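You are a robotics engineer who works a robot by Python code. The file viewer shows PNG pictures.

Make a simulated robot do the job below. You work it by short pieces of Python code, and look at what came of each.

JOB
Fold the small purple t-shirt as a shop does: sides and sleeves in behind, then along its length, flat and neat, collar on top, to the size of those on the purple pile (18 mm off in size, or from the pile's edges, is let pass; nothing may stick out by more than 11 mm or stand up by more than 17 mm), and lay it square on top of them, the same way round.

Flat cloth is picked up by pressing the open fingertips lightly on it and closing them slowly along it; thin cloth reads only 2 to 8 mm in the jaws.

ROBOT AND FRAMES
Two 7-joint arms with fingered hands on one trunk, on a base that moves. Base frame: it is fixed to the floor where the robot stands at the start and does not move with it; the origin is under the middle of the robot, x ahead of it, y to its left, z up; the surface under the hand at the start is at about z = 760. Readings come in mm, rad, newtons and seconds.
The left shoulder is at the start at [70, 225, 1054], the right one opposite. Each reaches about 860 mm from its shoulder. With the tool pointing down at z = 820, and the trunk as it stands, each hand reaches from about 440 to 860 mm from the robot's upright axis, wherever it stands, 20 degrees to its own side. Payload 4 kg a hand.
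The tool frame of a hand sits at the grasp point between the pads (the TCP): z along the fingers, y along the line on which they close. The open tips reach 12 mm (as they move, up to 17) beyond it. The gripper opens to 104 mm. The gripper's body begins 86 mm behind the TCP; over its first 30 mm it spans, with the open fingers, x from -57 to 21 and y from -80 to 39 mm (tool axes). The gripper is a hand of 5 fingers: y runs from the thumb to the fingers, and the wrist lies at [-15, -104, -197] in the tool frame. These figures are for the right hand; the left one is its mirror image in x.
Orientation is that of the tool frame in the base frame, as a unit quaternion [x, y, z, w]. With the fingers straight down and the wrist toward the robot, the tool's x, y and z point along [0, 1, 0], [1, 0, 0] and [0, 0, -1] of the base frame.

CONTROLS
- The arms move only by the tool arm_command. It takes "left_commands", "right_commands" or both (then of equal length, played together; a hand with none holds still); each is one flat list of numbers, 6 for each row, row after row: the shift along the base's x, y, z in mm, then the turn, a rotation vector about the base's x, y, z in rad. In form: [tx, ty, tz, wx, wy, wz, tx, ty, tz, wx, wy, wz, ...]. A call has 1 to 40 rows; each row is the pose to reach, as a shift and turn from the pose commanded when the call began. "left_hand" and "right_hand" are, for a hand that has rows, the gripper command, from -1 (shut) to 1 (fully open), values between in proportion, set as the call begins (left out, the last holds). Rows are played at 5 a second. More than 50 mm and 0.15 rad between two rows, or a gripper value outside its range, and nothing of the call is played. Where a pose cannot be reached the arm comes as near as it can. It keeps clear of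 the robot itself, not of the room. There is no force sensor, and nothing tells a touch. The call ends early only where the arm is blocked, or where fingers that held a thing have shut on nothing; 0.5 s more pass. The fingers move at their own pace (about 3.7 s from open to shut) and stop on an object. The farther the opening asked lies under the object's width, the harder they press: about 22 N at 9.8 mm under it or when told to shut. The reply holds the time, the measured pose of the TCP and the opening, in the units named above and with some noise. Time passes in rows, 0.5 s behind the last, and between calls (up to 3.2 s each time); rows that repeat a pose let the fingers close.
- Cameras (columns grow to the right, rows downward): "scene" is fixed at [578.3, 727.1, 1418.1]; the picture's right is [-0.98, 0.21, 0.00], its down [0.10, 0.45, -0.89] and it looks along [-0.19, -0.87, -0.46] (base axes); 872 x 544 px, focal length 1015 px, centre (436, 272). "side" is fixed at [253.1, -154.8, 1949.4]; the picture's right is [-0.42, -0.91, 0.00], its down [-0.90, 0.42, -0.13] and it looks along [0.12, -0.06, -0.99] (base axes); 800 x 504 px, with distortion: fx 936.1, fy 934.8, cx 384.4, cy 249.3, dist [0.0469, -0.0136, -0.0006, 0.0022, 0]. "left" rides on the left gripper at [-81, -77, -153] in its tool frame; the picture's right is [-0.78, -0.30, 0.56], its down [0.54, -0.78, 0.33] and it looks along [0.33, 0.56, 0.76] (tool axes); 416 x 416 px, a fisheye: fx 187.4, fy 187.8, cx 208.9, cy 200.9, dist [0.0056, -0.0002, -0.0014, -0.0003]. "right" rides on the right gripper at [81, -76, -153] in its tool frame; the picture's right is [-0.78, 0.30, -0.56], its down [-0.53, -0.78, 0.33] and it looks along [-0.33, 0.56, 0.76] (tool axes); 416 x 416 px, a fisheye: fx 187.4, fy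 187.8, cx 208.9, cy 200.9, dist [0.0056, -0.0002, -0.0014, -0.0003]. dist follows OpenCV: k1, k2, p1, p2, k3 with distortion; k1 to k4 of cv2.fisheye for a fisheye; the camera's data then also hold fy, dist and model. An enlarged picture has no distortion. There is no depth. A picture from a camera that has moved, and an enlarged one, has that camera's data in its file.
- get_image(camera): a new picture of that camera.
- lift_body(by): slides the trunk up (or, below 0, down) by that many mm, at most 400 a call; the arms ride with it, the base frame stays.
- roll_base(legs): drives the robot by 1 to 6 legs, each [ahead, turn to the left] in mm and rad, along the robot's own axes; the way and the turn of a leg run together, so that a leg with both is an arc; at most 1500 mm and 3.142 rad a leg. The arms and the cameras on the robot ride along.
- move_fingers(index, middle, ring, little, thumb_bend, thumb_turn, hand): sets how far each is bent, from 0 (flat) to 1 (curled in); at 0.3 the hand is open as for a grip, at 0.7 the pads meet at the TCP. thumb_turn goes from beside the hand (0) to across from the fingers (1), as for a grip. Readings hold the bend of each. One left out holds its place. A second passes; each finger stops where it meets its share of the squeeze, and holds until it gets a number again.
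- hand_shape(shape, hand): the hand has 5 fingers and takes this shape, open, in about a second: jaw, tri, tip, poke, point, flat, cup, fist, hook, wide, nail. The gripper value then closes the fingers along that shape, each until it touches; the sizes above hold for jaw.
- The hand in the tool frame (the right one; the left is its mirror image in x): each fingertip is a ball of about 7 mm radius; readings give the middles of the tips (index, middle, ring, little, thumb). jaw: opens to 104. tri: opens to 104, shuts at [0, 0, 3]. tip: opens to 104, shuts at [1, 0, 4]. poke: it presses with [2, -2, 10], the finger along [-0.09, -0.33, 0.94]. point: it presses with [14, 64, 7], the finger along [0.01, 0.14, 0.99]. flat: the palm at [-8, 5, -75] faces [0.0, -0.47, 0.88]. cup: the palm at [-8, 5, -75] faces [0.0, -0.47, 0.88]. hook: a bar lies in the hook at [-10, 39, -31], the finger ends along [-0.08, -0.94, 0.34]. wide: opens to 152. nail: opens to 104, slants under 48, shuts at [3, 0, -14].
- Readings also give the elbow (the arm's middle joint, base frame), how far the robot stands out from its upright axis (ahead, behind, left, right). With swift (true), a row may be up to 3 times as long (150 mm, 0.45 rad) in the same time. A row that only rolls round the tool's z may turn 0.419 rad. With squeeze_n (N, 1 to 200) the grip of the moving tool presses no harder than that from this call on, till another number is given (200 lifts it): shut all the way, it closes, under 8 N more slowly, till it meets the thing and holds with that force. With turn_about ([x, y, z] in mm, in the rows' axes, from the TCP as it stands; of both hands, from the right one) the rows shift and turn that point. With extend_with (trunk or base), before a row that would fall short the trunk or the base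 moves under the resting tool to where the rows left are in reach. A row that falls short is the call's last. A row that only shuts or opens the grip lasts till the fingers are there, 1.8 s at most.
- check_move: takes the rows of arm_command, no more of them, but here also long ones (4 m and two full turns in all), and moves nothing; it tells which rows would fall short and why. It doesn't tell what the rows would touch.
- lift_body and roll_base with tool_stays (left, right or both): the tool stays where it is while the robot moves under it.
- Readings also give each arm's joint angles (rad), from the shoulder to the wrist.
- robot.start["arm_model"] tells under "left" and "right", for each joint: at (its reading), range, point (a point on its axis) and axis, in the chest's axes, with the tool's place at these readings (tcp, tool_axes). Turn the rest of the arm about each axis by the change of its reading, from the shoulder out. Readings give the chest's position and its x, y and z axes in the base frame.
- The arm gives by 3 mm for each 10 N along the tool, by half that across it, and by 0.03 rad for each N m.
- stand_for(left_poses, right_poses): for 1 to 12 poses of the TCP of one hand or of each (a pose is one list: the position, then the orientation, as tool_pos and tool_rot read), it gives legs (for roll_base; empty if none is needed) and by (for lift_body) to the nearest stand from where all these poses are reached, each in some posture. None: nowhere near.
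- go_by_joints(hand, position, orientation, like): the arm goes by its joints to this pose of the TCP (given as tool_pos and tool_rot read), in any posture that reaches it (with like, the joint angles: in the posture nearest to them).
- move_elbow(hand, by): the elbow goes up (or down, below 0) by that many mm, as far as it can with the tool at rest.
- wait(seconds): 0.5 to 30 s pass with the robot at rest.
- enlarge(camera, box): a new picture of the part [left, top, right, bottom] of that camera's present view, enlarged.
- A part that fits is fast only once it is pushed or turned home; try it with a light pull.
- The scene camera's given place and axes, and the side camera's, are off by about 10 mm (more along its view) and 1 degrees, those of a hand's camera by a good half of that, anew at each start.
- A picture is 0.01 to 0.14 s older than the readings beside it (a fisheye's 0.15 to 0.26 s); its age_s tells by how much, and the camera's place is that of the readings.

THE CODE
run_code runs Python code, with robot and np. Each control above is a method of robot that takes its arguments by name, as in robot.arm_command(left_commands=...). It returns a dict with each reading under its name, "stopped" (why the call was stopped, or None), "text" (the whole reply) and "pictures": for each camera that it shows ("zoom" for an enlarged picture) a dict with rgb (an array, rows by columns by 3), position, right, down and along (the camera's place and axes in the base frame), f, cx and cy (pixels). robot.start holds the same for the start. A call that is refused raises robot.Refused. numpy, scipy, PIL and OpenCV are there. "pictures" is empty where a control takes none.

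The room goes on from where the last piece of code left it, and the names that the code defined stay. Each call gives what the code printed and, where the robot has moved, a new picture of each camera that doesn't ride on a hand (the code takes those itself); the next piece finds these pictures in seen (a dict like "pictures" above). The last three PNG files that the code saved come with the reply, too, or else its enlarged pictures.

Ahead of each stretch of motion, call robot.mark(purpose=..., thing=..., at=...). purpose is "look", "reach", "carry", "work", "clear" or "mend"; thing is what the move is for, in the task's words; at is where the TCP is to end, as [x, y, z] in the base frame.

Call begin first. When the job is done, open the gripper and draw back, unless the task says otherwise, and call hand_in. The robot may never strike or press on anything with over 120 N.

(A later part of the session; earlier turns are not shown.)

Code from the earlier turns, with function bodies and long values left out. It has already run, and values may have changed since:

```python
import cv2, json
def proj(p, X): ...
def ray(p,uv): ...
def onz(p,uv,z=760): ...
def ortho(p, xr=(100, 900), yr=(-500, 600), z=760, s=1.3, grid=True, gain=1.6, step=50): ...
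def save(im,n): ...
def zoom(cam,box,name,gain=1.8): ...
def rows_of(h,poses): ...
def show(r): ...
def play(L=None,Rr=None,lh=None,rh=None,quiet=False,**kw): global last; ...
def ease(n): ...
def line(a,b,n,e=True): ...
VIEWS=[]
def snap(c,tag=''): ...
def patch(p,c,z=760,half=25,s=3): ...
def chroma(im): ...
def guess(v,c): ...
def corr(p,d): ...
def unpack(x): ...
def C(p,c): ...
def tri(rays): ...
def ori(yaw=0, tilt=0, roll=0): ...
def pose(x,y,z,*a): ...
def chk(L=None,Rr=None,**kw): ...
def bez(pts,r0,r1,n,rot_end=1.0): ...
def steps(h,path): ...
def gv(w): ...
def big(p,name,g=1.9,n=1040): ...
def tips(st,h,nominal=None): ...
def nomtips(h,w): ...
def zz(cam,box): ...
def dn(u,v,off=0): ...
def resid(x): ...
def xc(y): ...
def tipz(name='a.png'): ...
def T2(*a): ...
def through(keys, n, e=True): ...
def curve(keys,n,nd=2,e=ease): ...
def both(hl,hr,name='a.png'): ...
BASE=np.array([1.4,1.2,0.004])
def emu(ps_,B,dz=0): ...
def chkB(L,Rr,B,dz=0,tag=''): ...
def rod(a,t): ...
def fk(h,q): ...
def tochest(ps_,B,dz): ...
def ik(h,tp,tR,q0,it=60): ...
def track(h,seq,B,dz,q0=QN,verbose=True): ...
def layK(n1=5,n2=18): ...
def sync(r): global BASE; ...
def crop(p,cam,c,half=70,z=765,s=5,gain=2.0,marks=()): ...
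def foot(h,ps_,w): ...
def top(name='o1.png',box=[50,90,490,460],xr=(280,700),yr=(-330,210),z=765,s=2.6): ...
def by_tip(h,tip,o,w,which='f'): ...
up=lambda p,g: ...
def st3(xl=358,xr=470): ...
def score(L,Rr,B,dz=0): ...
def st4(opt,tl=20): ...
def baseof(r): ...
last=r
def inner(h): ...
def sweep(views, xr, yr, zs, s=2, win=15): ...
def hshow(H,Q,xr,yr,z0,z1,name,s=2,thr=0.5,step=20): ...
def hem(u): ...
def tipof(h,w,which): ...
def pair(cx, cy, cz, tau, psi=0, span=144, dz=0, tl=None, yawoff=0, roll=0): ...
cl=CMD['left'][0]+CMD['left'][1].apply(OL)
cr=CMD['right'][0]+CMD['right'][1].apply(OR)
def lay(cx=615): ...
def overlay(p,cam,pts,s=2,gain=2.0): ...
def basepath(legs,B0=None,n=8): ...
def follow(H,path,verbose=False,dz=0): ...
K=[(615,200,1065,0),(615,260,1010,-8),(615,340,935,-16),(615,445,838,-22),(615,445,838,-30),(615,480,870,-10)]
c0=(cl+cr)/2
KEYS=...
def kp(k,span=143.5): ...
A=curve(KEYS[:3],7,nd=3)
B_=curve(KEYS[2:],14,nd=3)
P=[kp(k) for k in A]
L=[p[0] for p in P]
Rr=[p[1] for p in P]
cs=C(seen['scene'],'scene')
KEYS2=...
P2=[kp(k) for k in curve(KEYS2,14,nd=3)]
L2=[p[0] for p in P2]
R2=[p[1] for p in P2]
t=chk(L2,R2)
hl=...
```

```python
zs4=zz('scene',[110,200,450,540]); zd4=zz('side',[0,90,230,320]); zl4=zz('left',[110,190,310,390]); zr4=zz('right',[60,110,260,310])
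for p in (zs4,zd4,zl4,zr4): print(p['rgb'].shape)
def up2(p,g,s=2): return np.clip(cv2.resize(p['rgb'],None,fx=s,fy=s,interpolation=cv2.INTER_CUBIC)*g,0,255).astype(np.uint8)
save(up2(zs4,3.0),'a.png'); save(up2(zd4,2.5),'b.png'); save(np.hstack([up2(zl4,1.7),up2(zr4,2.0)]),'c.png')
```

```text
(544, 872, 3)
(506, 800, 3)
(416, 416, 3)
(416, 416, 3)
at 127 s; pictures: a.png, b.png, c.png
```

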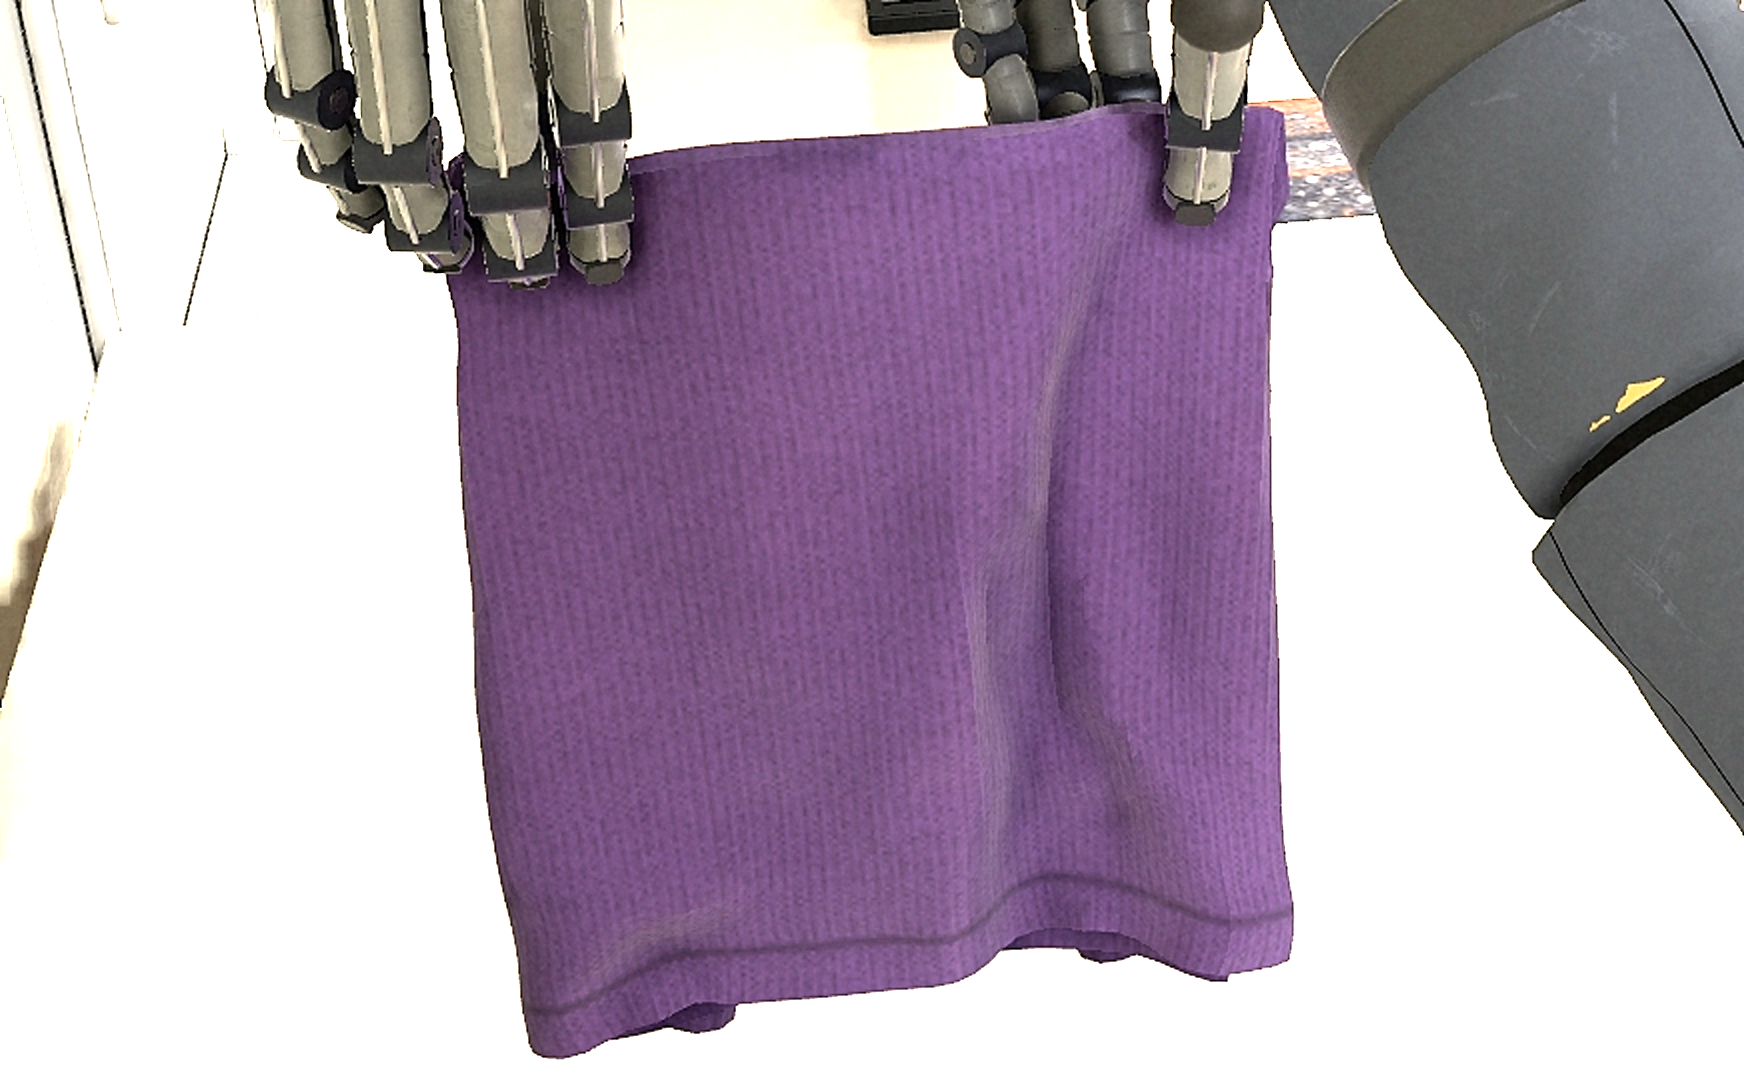

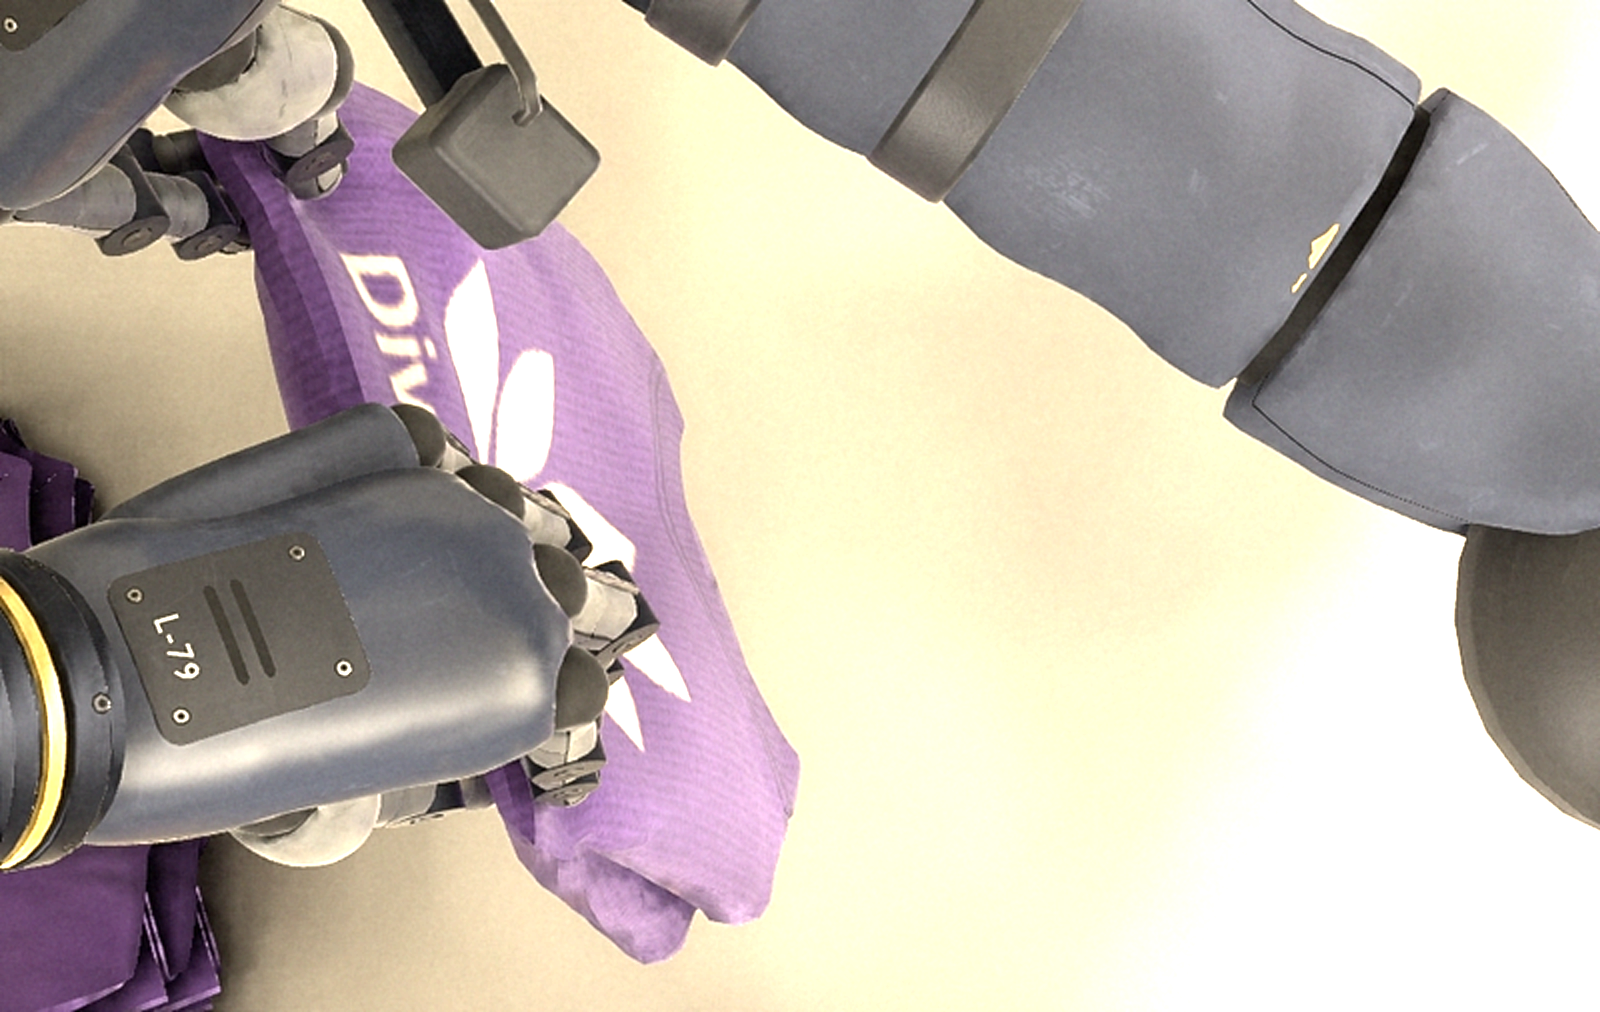

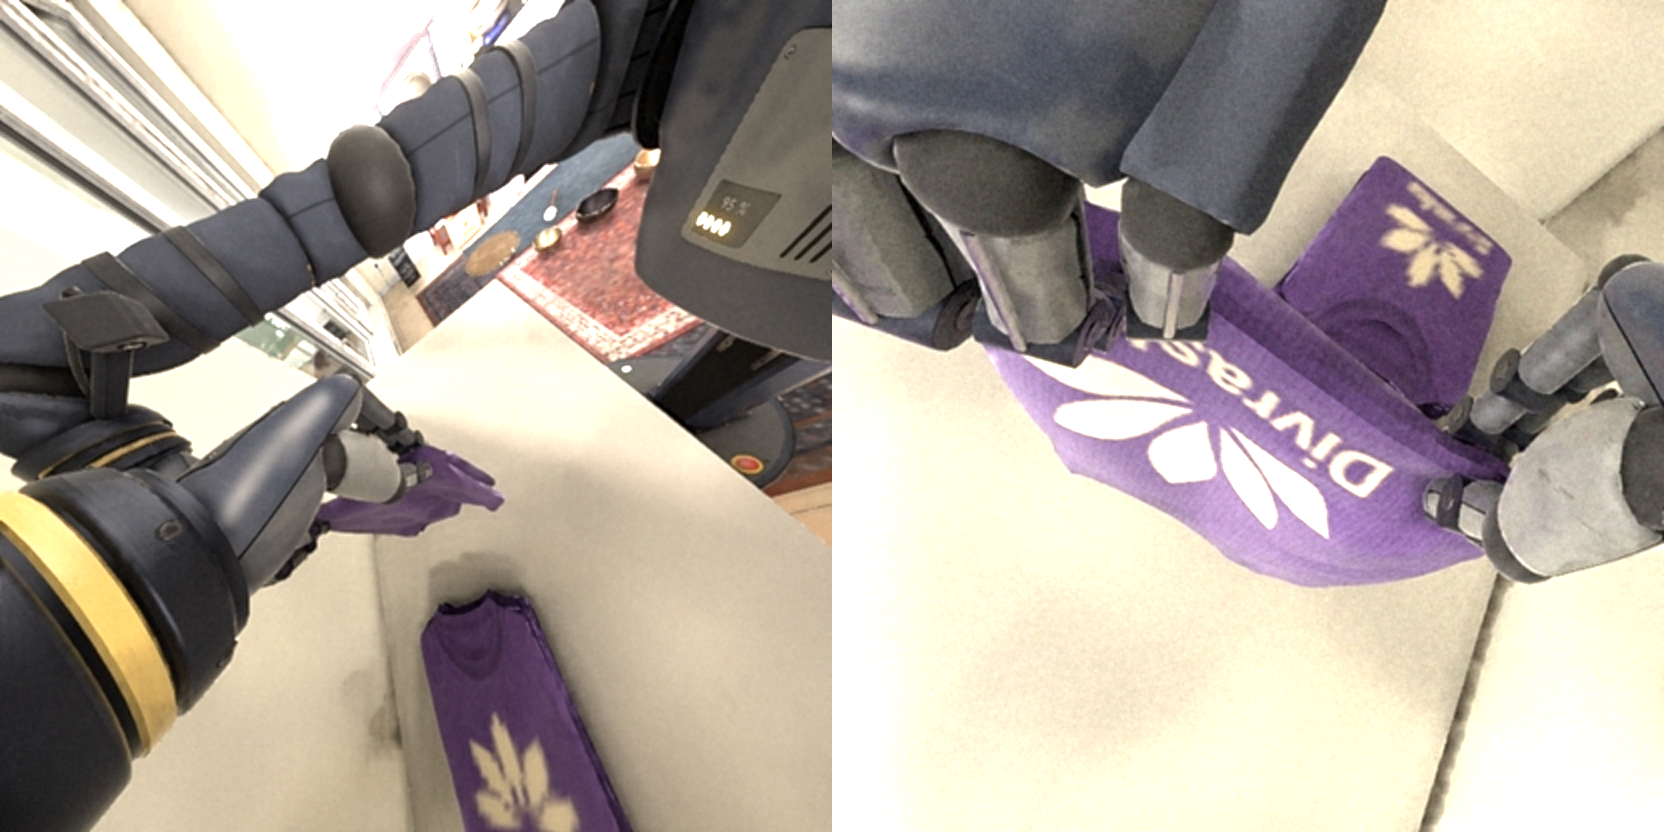

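```python
h2=lambda u,v:(u/2-.25,v/2-.25)
print('near tip',T2((zs4,'scene',h2(1105,961)),(zd4,'side',h2(798,765)),(zr4,'right',h2(1070-832,473))))
print('far tip',T2((zs4,'scene',h2(714,1030)),(zd4,'side',h2(682,430)),(zr4,'right',h2(1225-832,553))))
print('near hem',T2((zs4,'scene',h2(1289,960)),(zd4,'side',h2(648,962)),(hl,'left',h2(569,547))))
print('near hem2',T2((zs4,'scene',h2(1227,978)),(hl,'left',h2(553,567))))
print('far hem',T2((zs4,'scene',h2(540,1056)),(hl,'left',h2(420,610))))
print('near shoulder',T2((zd4,'side',h2(755,920)),(hl,'left',h2(557,520))))
def ony(p,cam,uv,y):
    c=C(p,cam); d=ray(c,uv); o=np.array(c['position']); return np.round(o+d*(y-o[1])/d[1],1)
for n,uv,y in [('top near',(1284,112),55),('top mid',(850,135),55),('top far',(455,158),55),('near edge hi',(1272,300),60),('near edge mid',(1277,650),62),('far edge hi',(458,340),60),('far edge mid',(476,680),62),('hem mid',(850,992),62),('thumbL',(1194,205),64),('idxR',(598,262),64)]:
    print(n,ony(zs4,'scene',h2(*uv),y))
def front(p,cam,y,xr=(420,680),zr=(800,1120),s=3.2,gain=2.5):
    H=int((zr[1]-zr[0])*s); W=int((xr[1]-xr[0])*s)
    zs_=zr[1]-np.arange(H)/s; xs=xr[1]-np.arange(W)/s
    Z,X=np.meshgrid(zs_,xs,indexing='ij'); P_=np.stack([X,np.full_like(X,y),Z],-1)
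    uv=proj(C(p,cam),P_).astype(np.float32)
    im=np.clip(cv2.remap(np.ascontiguousarray(p['rgb']),uv[...,0],uv[...,1],cv2.INTER_CUBIC)*gain,0,255).astype(np.uint8).copy(); ov=im.copy()
    for z in range(zr[0],zr[1],20): r_=int((zr[1]-z)*s); cv2.line(ov,(0,r_),(W,r_),(0,255,255),1); cv2.putText(im,str(z),(2,r_-2),0,.4,(255,0,0),1); cv2.putText(ov,str(z),(2,r_-2),0,.4,(255,0,0),1)
    for x in range(xr[0],xr[1],20): c_=int((xr[1]-x)*s); cv2.line(ov,(c_,0),(c_,H),(0,255,255),1); cv2.putText(im,str(x),(c_+2,12),0,.4,(255,0,0),1); cv2.putText(ov,str(x),(c_+2,12),0,.4,(255,0,0),1)
    return cv2.addWeighted(im,.75,ov,.25,0)
save(np.hstack([front(zs4,'scene',60),front(zd4,'side',45,gain=2)]),'a.png')
save(np.hstack([ortho(C(zl4,'left'),xr=(470,770),yr=(170,500),z=815,s=2.6,gain=1.6,step=20),ortho(C(zr4,'right'),xr=(470,770),yr=(170,500),z=815,s=2.6,gain=2.0,step=20)]),'b.png')
```

```text
near tip (array([497.43266349,  41.31508612, 822.08942054]), [5.2, 3.5, 8.2])
far tip (array([602.87791325,  36.212831  , 811.34124827]), [5.3, 2.8, 7.6])
near hem (array([461.7406102 ,  93.55651794, 857.17694782]), [0.7, 1.5, 2.2])
near hem2 (array([481.39601217, 103.99290602, 864.07906125]), [2.3, 2.3])
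far hem (array([646.05047658,  89.66455862, 854.94703391]), [3.7, 3.7])
near shoulder (array([460.78593118,  63.77758355, 858.39015196]), [2.1, 2.1])
top near [ 452.2   55.  1079.4]
top mid [ 553.3   55.  1084.3]
top far [ 640.4   55.  1088. ]
near edge hi [ 456.7   60.  1032. ]
near edge mid [457.1  62.  930.9]
far edge hi [ 645.2   60.  1044.7]
far edge mid [652.6  62.  952.6]
hem mid [571.8  62.  840.1]
thumbL [ 475.7   64.  1062. ]
idxR [ 612.1   64.  1063.1]
at 127 s; pictures: a.png, b.png
```

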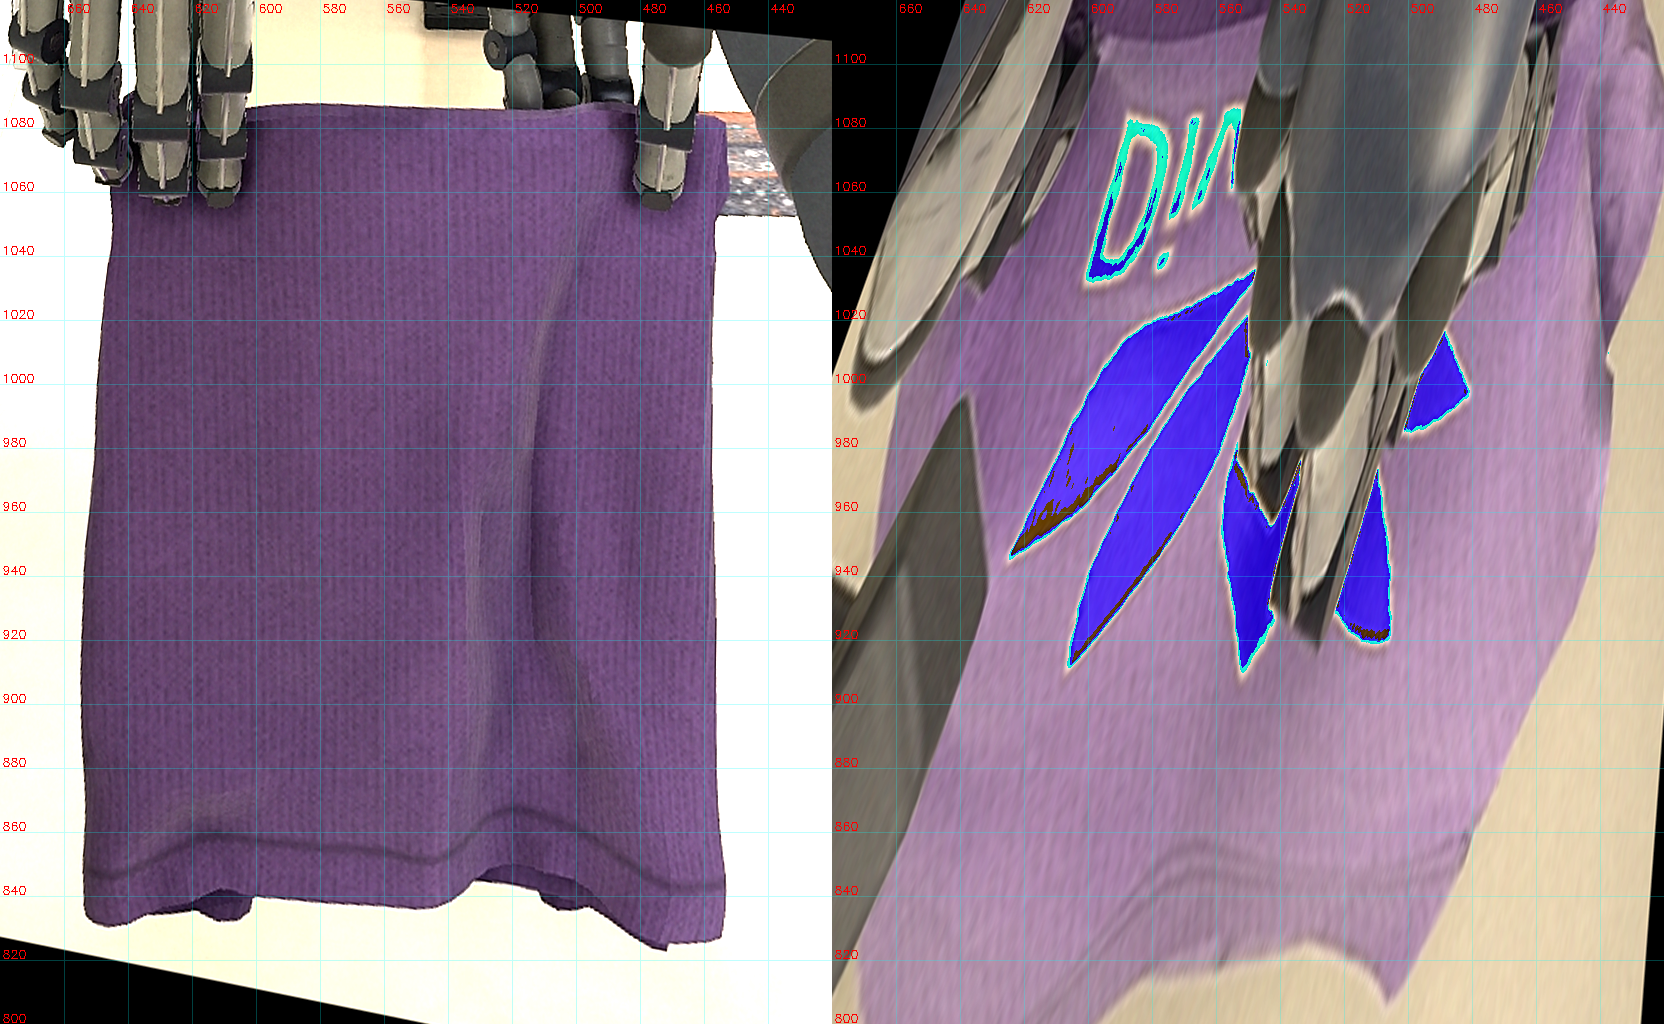

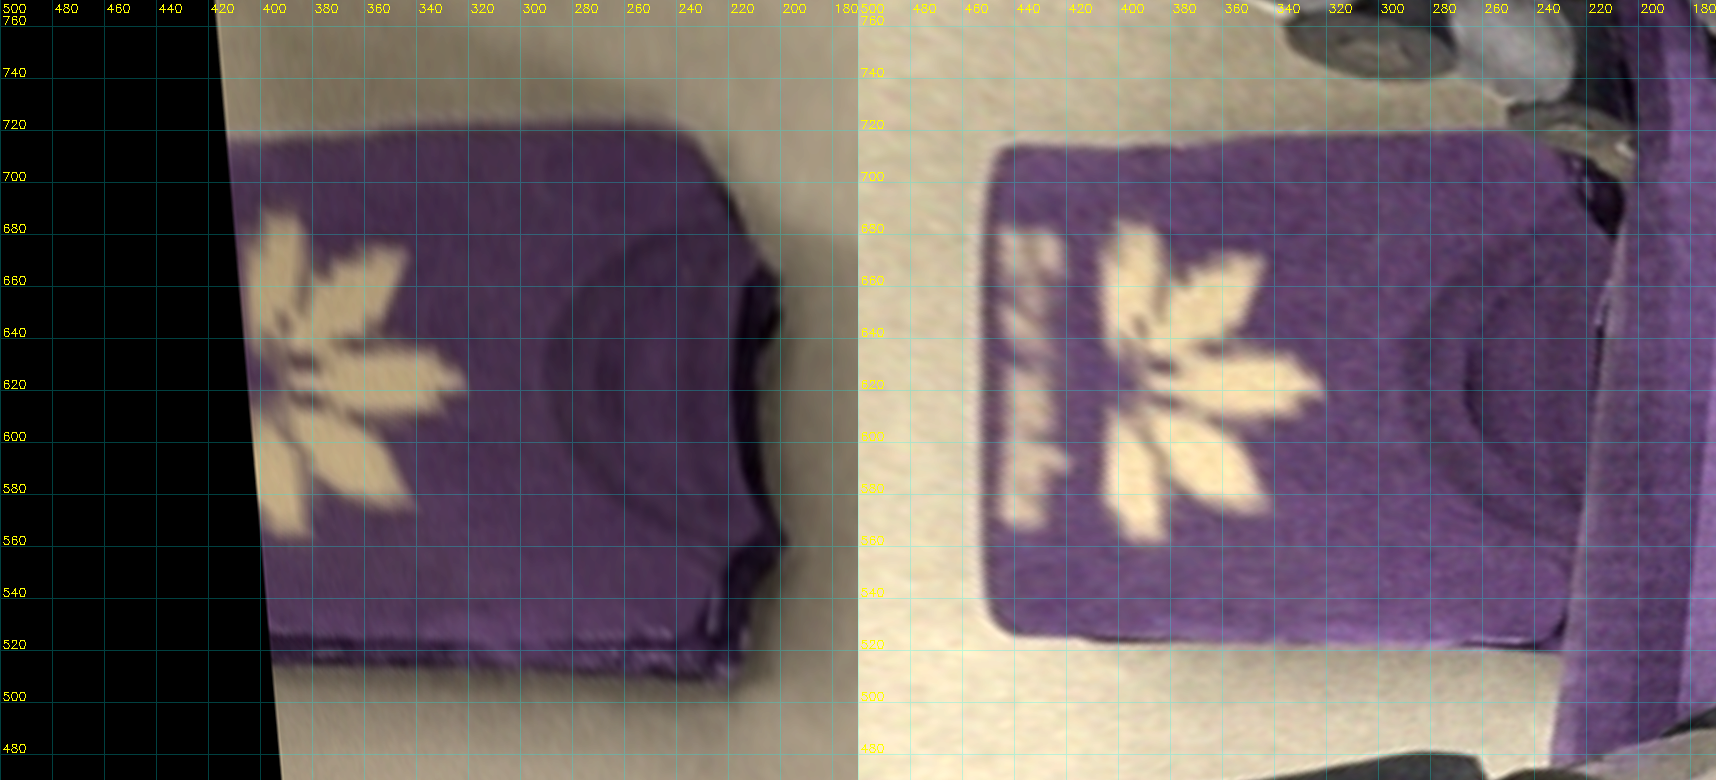

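```python
print('D base',T2((zd4,'side',h2(345,257)),(zr4,'right',h2(1394-832,467))))
print('D top',T2((zd4,'side',h2(398,257)),(zr4,'right',h2(1363-832,497))))
print('leaf1',T2((zd4,'side',h2(482,260)),(zr4,'right',h2(1328-832,538))))
print('leaf2',T2((zd4,'side',h2(552,352)),(zr4,'right',h2(1275-832,528))))
print('leaf3',T2((zd4,'side',h2(636,565)),(zr4,'right',h2(1168-832,482))))
print('leaf4',T2((zd4,'side',h2(690,702)),(zr4,'right',h2(1054-832,420))))
for i in (0,1,5,6,8):
    v=VIEWS[i]; print(i,v['cam'],v['tag'])
a=ortho(C(VIEWS[1]['p'],'side'),xr=(200,850),yr=(-400,250),z=764,s=1.5,gain=2.2,step=50)
b=ortho(C(VIEWS[5]['p'],'side'),xr=(200,850),yr=(-400,250),z=764,s=1.5,gain=2.2,step=50)
c=ortho(C(VIEWS[0]['p'],'scene'),xr=(200,850),yr=(-400,250),z=764,s=1.5,gain=2.2,step=50)
save(np.hstack([a,c]),'a.png'); save(b,'b.png')
```

```text
D base (array([ 598.62093163,   51.06202857, 1055.41344911]), [0.5, 0.5])
D top (array([ 601.74986379,   44.87077753, 1030.45026106]), [0.9, 0.9])
leaf1 (array([ 603.01855493,   31.92028092, 1004.37391664]), [1.3, 1.3])
leaf2 (array([588.30113541,  33.01093451, 967.42582098]), [0.5, 0.5])
leaf3 (array([538.81655531,  38.52199666, 937.58603609]), [2.2, 2.2])
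leaf4 (array([491.85062903,  33.34782393, 974.55663974]), [1.3, 1.3])
0 scene start
1 side start
5 side pile1
6 scene pile1
8 side pile1z
at 127 s; pictures: a.png, b.png
```

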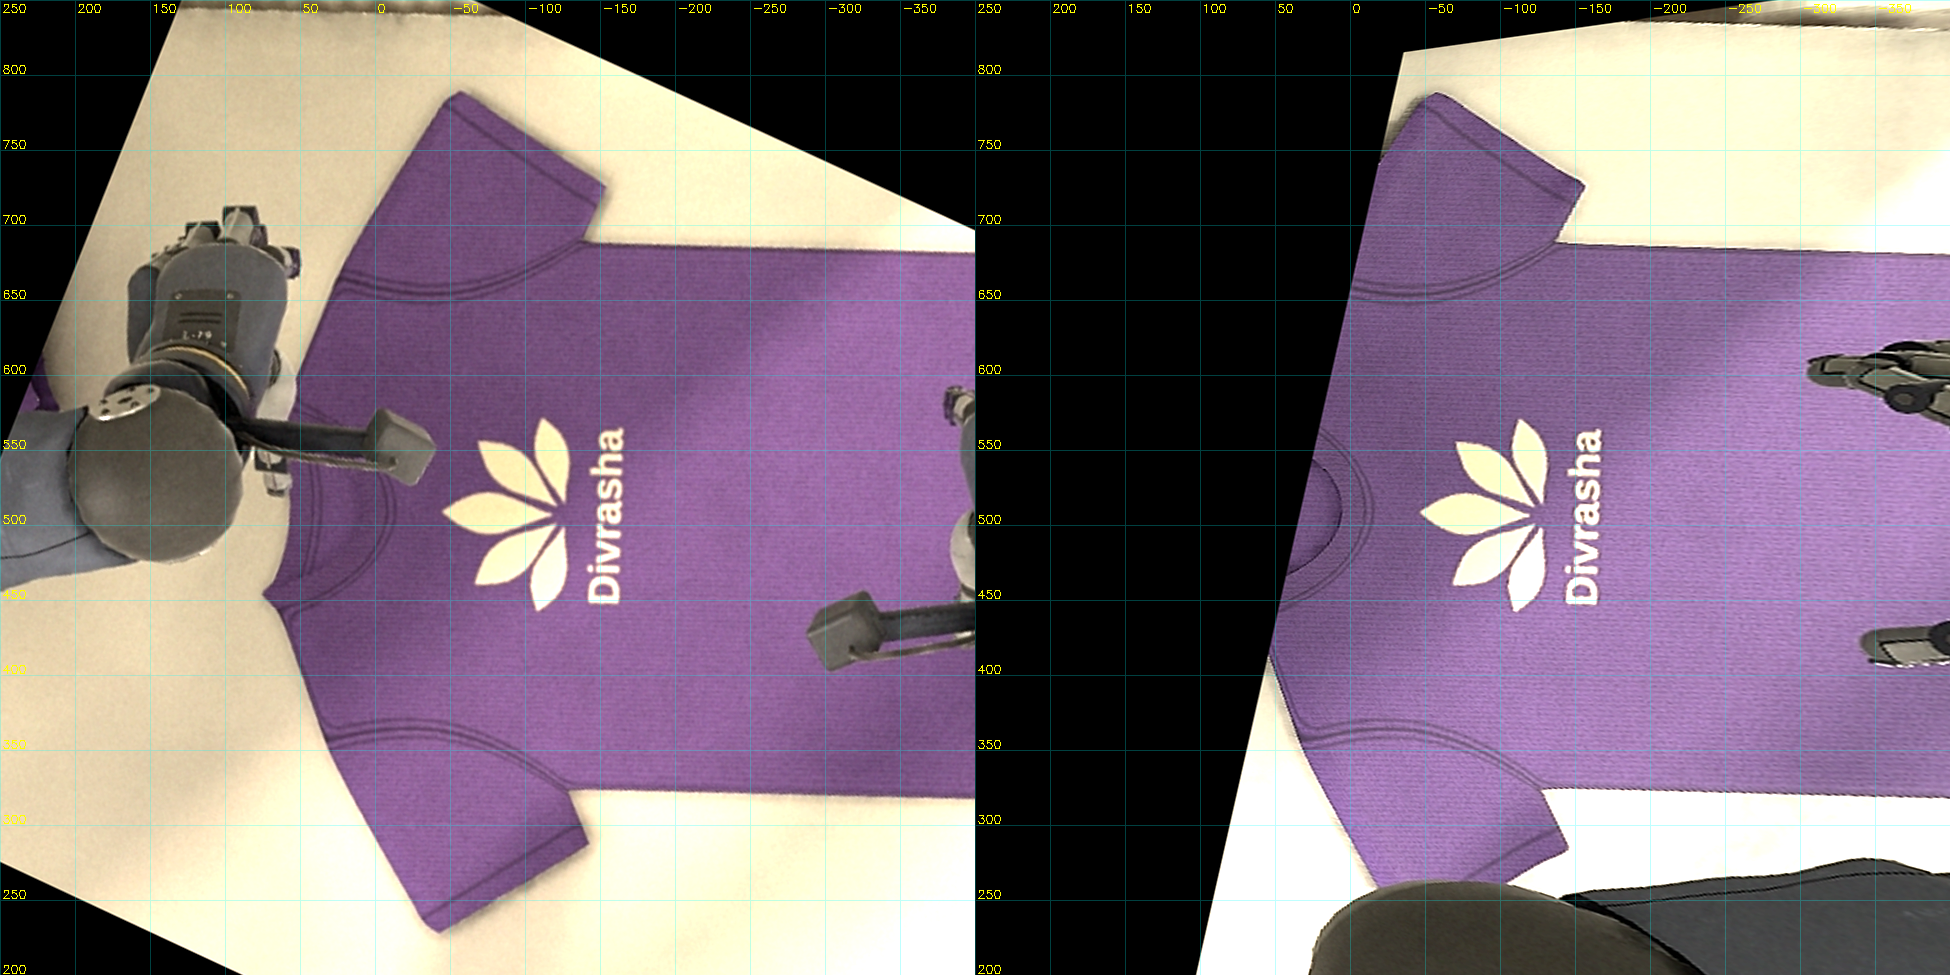

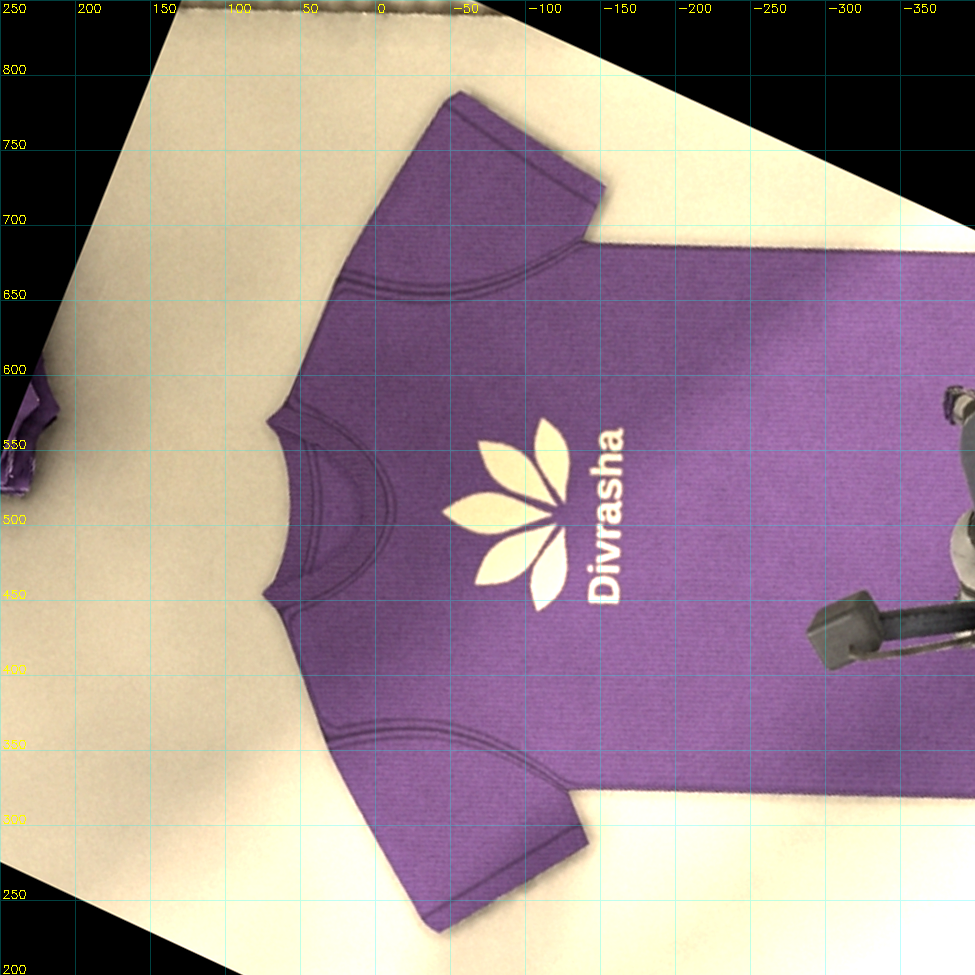

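```python
a=ortho(C(VIEWS[5]['p'],'side'),xr=(280,720),yr=(-480,100),z=764,s=1.6,gain=2.2,step=20)
c=ortho(C(VIEWS[0]['p'],'scene'),xr=(280,720),yr=(-480,100),z=764,s=1.6,gain=2.0,step=20)
save(np.hstack([a,c]),'a.png')
zd5=zz('side',[0,200,90,335]); save(up2(zd5,3.5),'b.png')
ims=[]
for b in ([225,330,315,400],):
    try:
        z_=zz('left',b); ims.append(up2(z_,2.6,3))
    except Exception as e: print(e)
save(np.hstack(ims),'c.png')
```

```text
at 127 s; pictures: a.png, b.png, c.png
```

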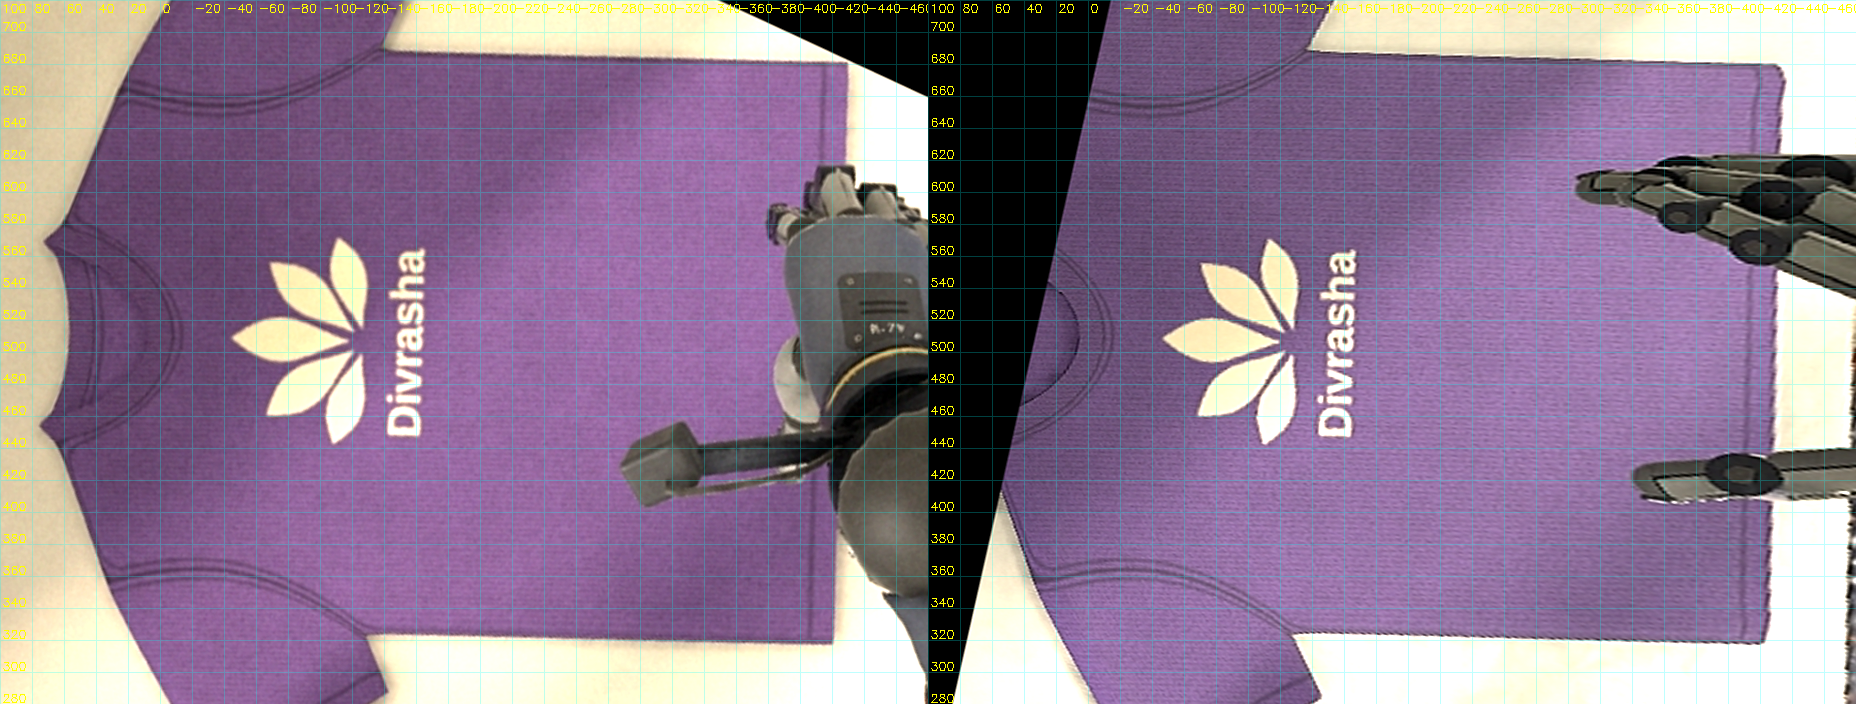

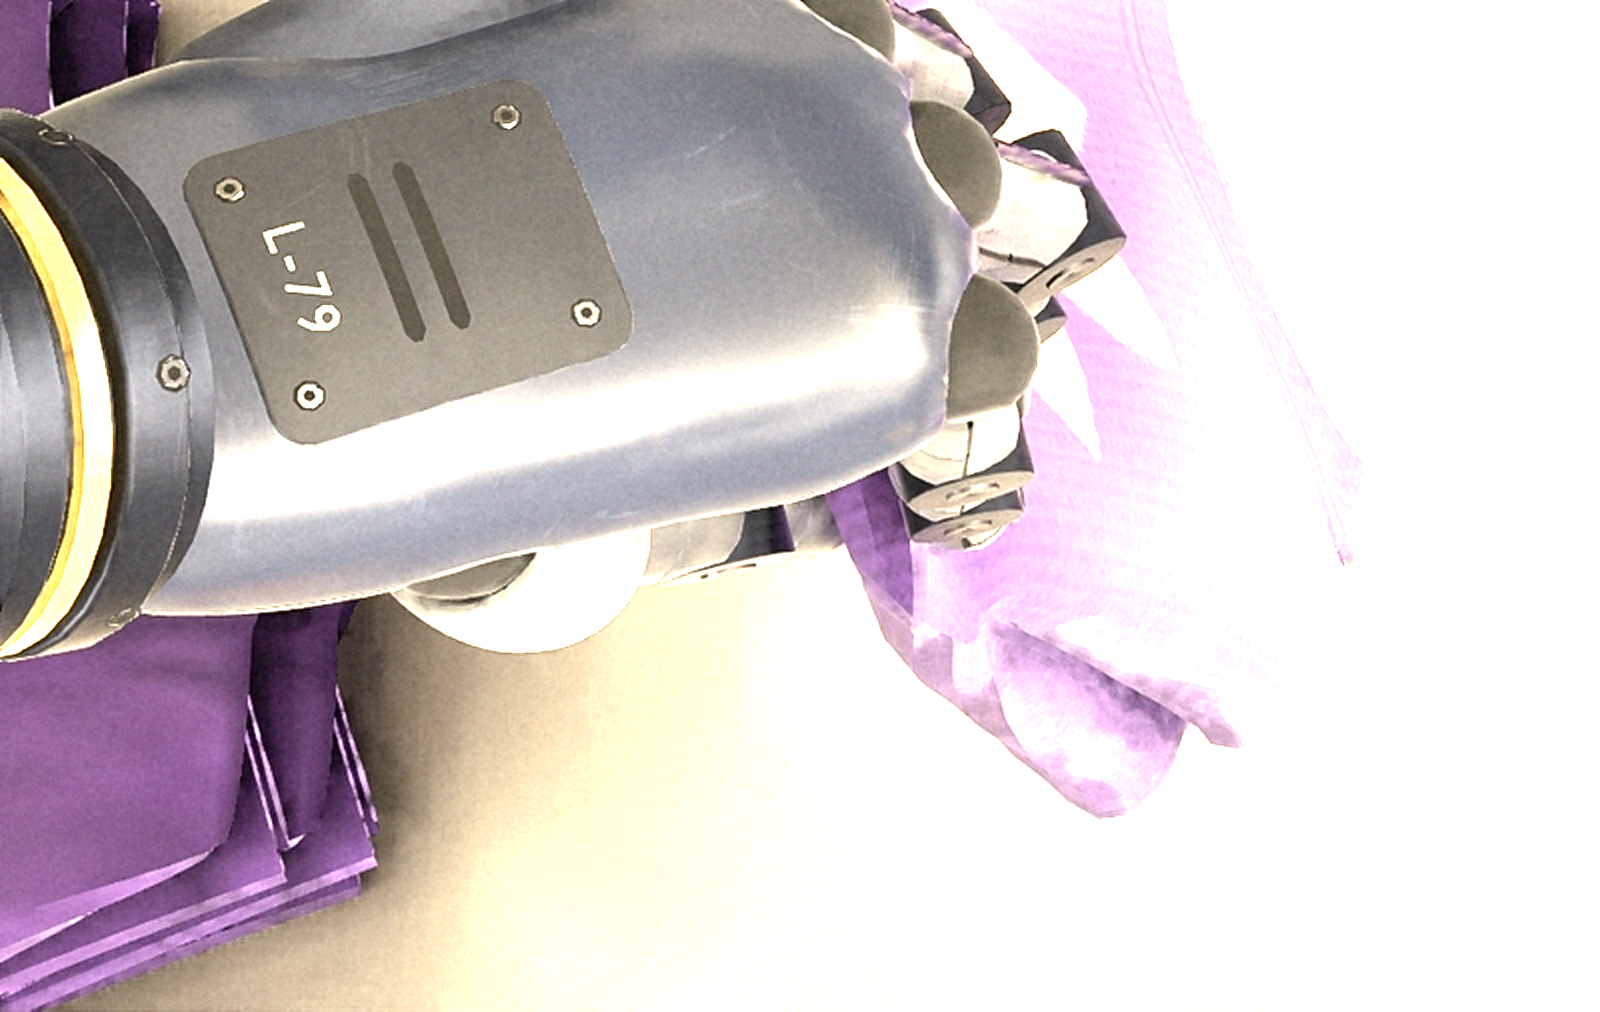

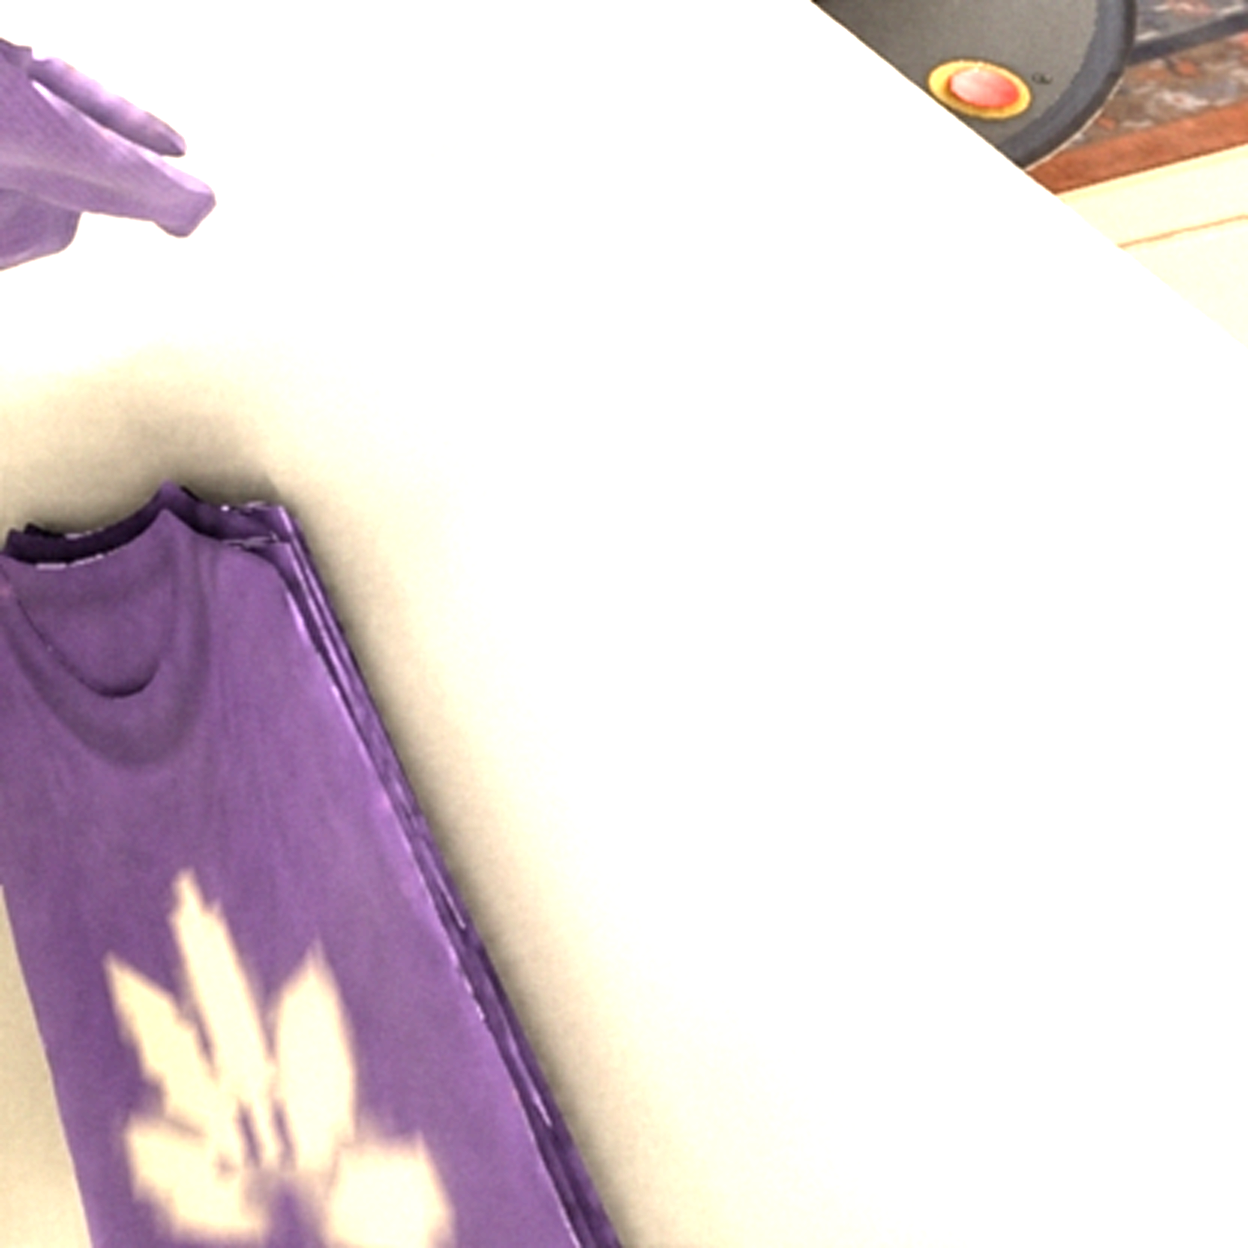

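```python
import linecache
ks=[k for k in linecache.cache if not k.startswith('/')]
print(len(ks),ks[:5],ks[-12:])
src={k:''.join(linecache.cache[k][2]) for k in ks if len(linecache.cache[k])>2}
for k,s in src.items():
    if 'play(' in s and 'def play' not in s: print(k,len(s),[l[:140] for l in s.split('\n') if 'robot.mark' in l])
```

```text
75 ['code0', 'code1', 'code2', 'code3', 'code4'] ['code63', 'code64', 'code65', 'code66', 'code67', 'code68', 'code69', 'code70', 'code71', 'code72', 'code73', 'code74']
code5 387 ["robot.mark(purpose='look',thing='purple pile',at=[560,430,985])"]
code11 1418 ["robot.mark(purpose='reach',thing='purple t-shirt, far fold line at shoulder and hem',at=[float(gL[0]),15,778])"]
code14 537 []
code15 244 []
code16 669 ["robot.mark(purpose='work',thing='purple t-shirt: lift by the far fold line and lay it face down with that side folded in',at=[400,15,790])"]
code17 415 []
code19 918 []
code20 264 []
code25 182 []
code27 670 ["    robot.mark(purpose='clear',thing='purple t-shirt, first side fold',at=[355,140,840])"]
code29 551 ["robot.mark(purpose='reach',thing='purple t-shirt, far sleeve cuff and far hem corner',at=[636,43,771])"]
code31 498 []
code32 637 ["robot.mark(purpose='work',thing='purple t-shirt: fold the second side and sleeve onto the back',at=[416,58,794])"]
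code33 119 []
code34 558 ["robot.mark(purpose='mend',thing='purple t-shirt: widen the second side fold at the shoulder',at=[436,57,797])"]
code35 1034 ["    robot.mark(purpose='clear',thing='purple t-shirt, second side fold: let go and stroke the edge flat',at=[float(v) for v in L[-1][0]])"]
code43 770 ["robot.mark(purpose='work',thing='purple t-shirt: stroke the sleeve cuff flat',at=[390,-25,785])"]
code44 371 []
code45 880 ["    robot.mark(purpose='reach',thing='purple t-shirt, both hem corners (smoothing the side edge on the way)',at=[float(v) for v in hovL[0]])"]
code46 443 ["robot.mark(purpose='mend',thing='purple t-shirt: pull the dragged side straight',at=[450,150,880])"]
code49 412 ["robot.mark(purpose='mend',thing='purple t-shirt: pin the hem, pinch the far shoulder',at=[516,70,783])"]
code50 333 []
code51 128 []
code52 530 ["robot.mark(purpose='clear',thing='purple t-shirt, far shoulder',at=[500,135,865])"]
code54 544 ["    robot.mark(purpose='reach',thing='purple t-shirt, near hem corner',at=[356,-307,772])"]
code55 597 []
code56 882 ["robot.mark(purpose='work',thing='purple t-shirt: fold along its length, hem to the shoulders',at=[373,130,799])"]
code57 389 []
code58 1062 ["    robot.mark(purpose='clear',thing='purple t-shirt, hem',at=[360,150,880])"]
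code59 765 ["robot.mark(purpose='reach',thing='purple t-shirt, both corners of the length fold',at=[348,-50,775])"]
code60 271 []
code61 450 []
code68 904 ["    robot.mark(purpose='carry',thing='the folded purple t-shirt',at=[float(v) for v in R2[-1][0]])"]
code69 540 []
at 127 s; pictures: none, as the robot has not moved
```

```python
def PP(K,span=143.5):
    P=[pair(k[0],k[1],k[2],k[3],span=span) for k in K]; return [p[0] for p in P],[p[1] for p in P]
CX=525; YE=85
back=curve([(545,55,1068,0),(538,-60,1062,0),(529,-190,1045,-2),(CX,YE-328,1026,-5)],12,nd=3)
land=curve([(CX,YE-328,1026,-5),(CX,YE-315,1008,-6),(CX,YE-288,984,-8),(CX,YE-245,972,-11),(CX,YE-200,958,-14)],9,nd=3)
rest=curve([(CX,YE-200,958,-14),(CX,YE-140,922,-18),(CX,YE-80,868,-22),(CX,YE-35,818,-24),(CX,YE,785,-25)],14,nd=3)
L,Rr=PP(np.vstack([back,land,rest])); print(steps('left',L),steps('right',Rr)); t=chk(L,Rr)
if t.startswith('every'):
    robot.mark(purpose='mend',thing='purple t-shirt: lay it face up to take it anew at the right fold line',at=[float(v) for v in Rr[-1][0]])
    L,Rr=PP(np.vstack([back,back[-1:],land]))
    r=play(L,Rr)
    hl=snap('left','land4'); hr=snap('right','land4'); both(hl,hr,'a.png')
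    z_=zz('scene',[150,200,480,480]); save(up2(z_,2.2),'b.png')
```

```text
(np.float64(32.4), 0.025) (np.float64(32.4), 0.025)
every row is in reach
left fingertips at the last pose, as now bent (base frame): [[446.0, 77.0, 789.0], [464.0, 76.0, 789.0], [480.0, 80.0, 791.0], [494.0, 85.0, 803.0], [454.0, 93.0, 781.0]]
right fingertips at the last pose, as now bent (base frame): [[591.0, 93.0, 781.0], [607.0, 93.0, 781.0], [625.0, 91.0, 786.0], [640.0, 97.0, 797.0], [596.0, 76.0, 790.0]]
left pos [ 452.1 -119.   964.2] err [-1.1  0.6  0.9] [-0.     0.006  0.001] w 0.0 q [1.522, 0.428, -1.292, 1.805, 1.733, -0.955, -0.173] elb [403.0, 323.0, 1045.0]
right pos [ 596.7 -108.6  960.3] err [-0.   0.6 -0.4] [-0.    -0.002  0.   ] w 0.0 q [1.731, 0.379, -1.466, 1.141, 1.936, -1.508, -0.82] elb [372.0, -349.0, 1106.0]
stopped None clock 131.9 chest [9.0, -2.5, 1059.3]
at 133 s; pictures: scene, side, a.png, b.png
```

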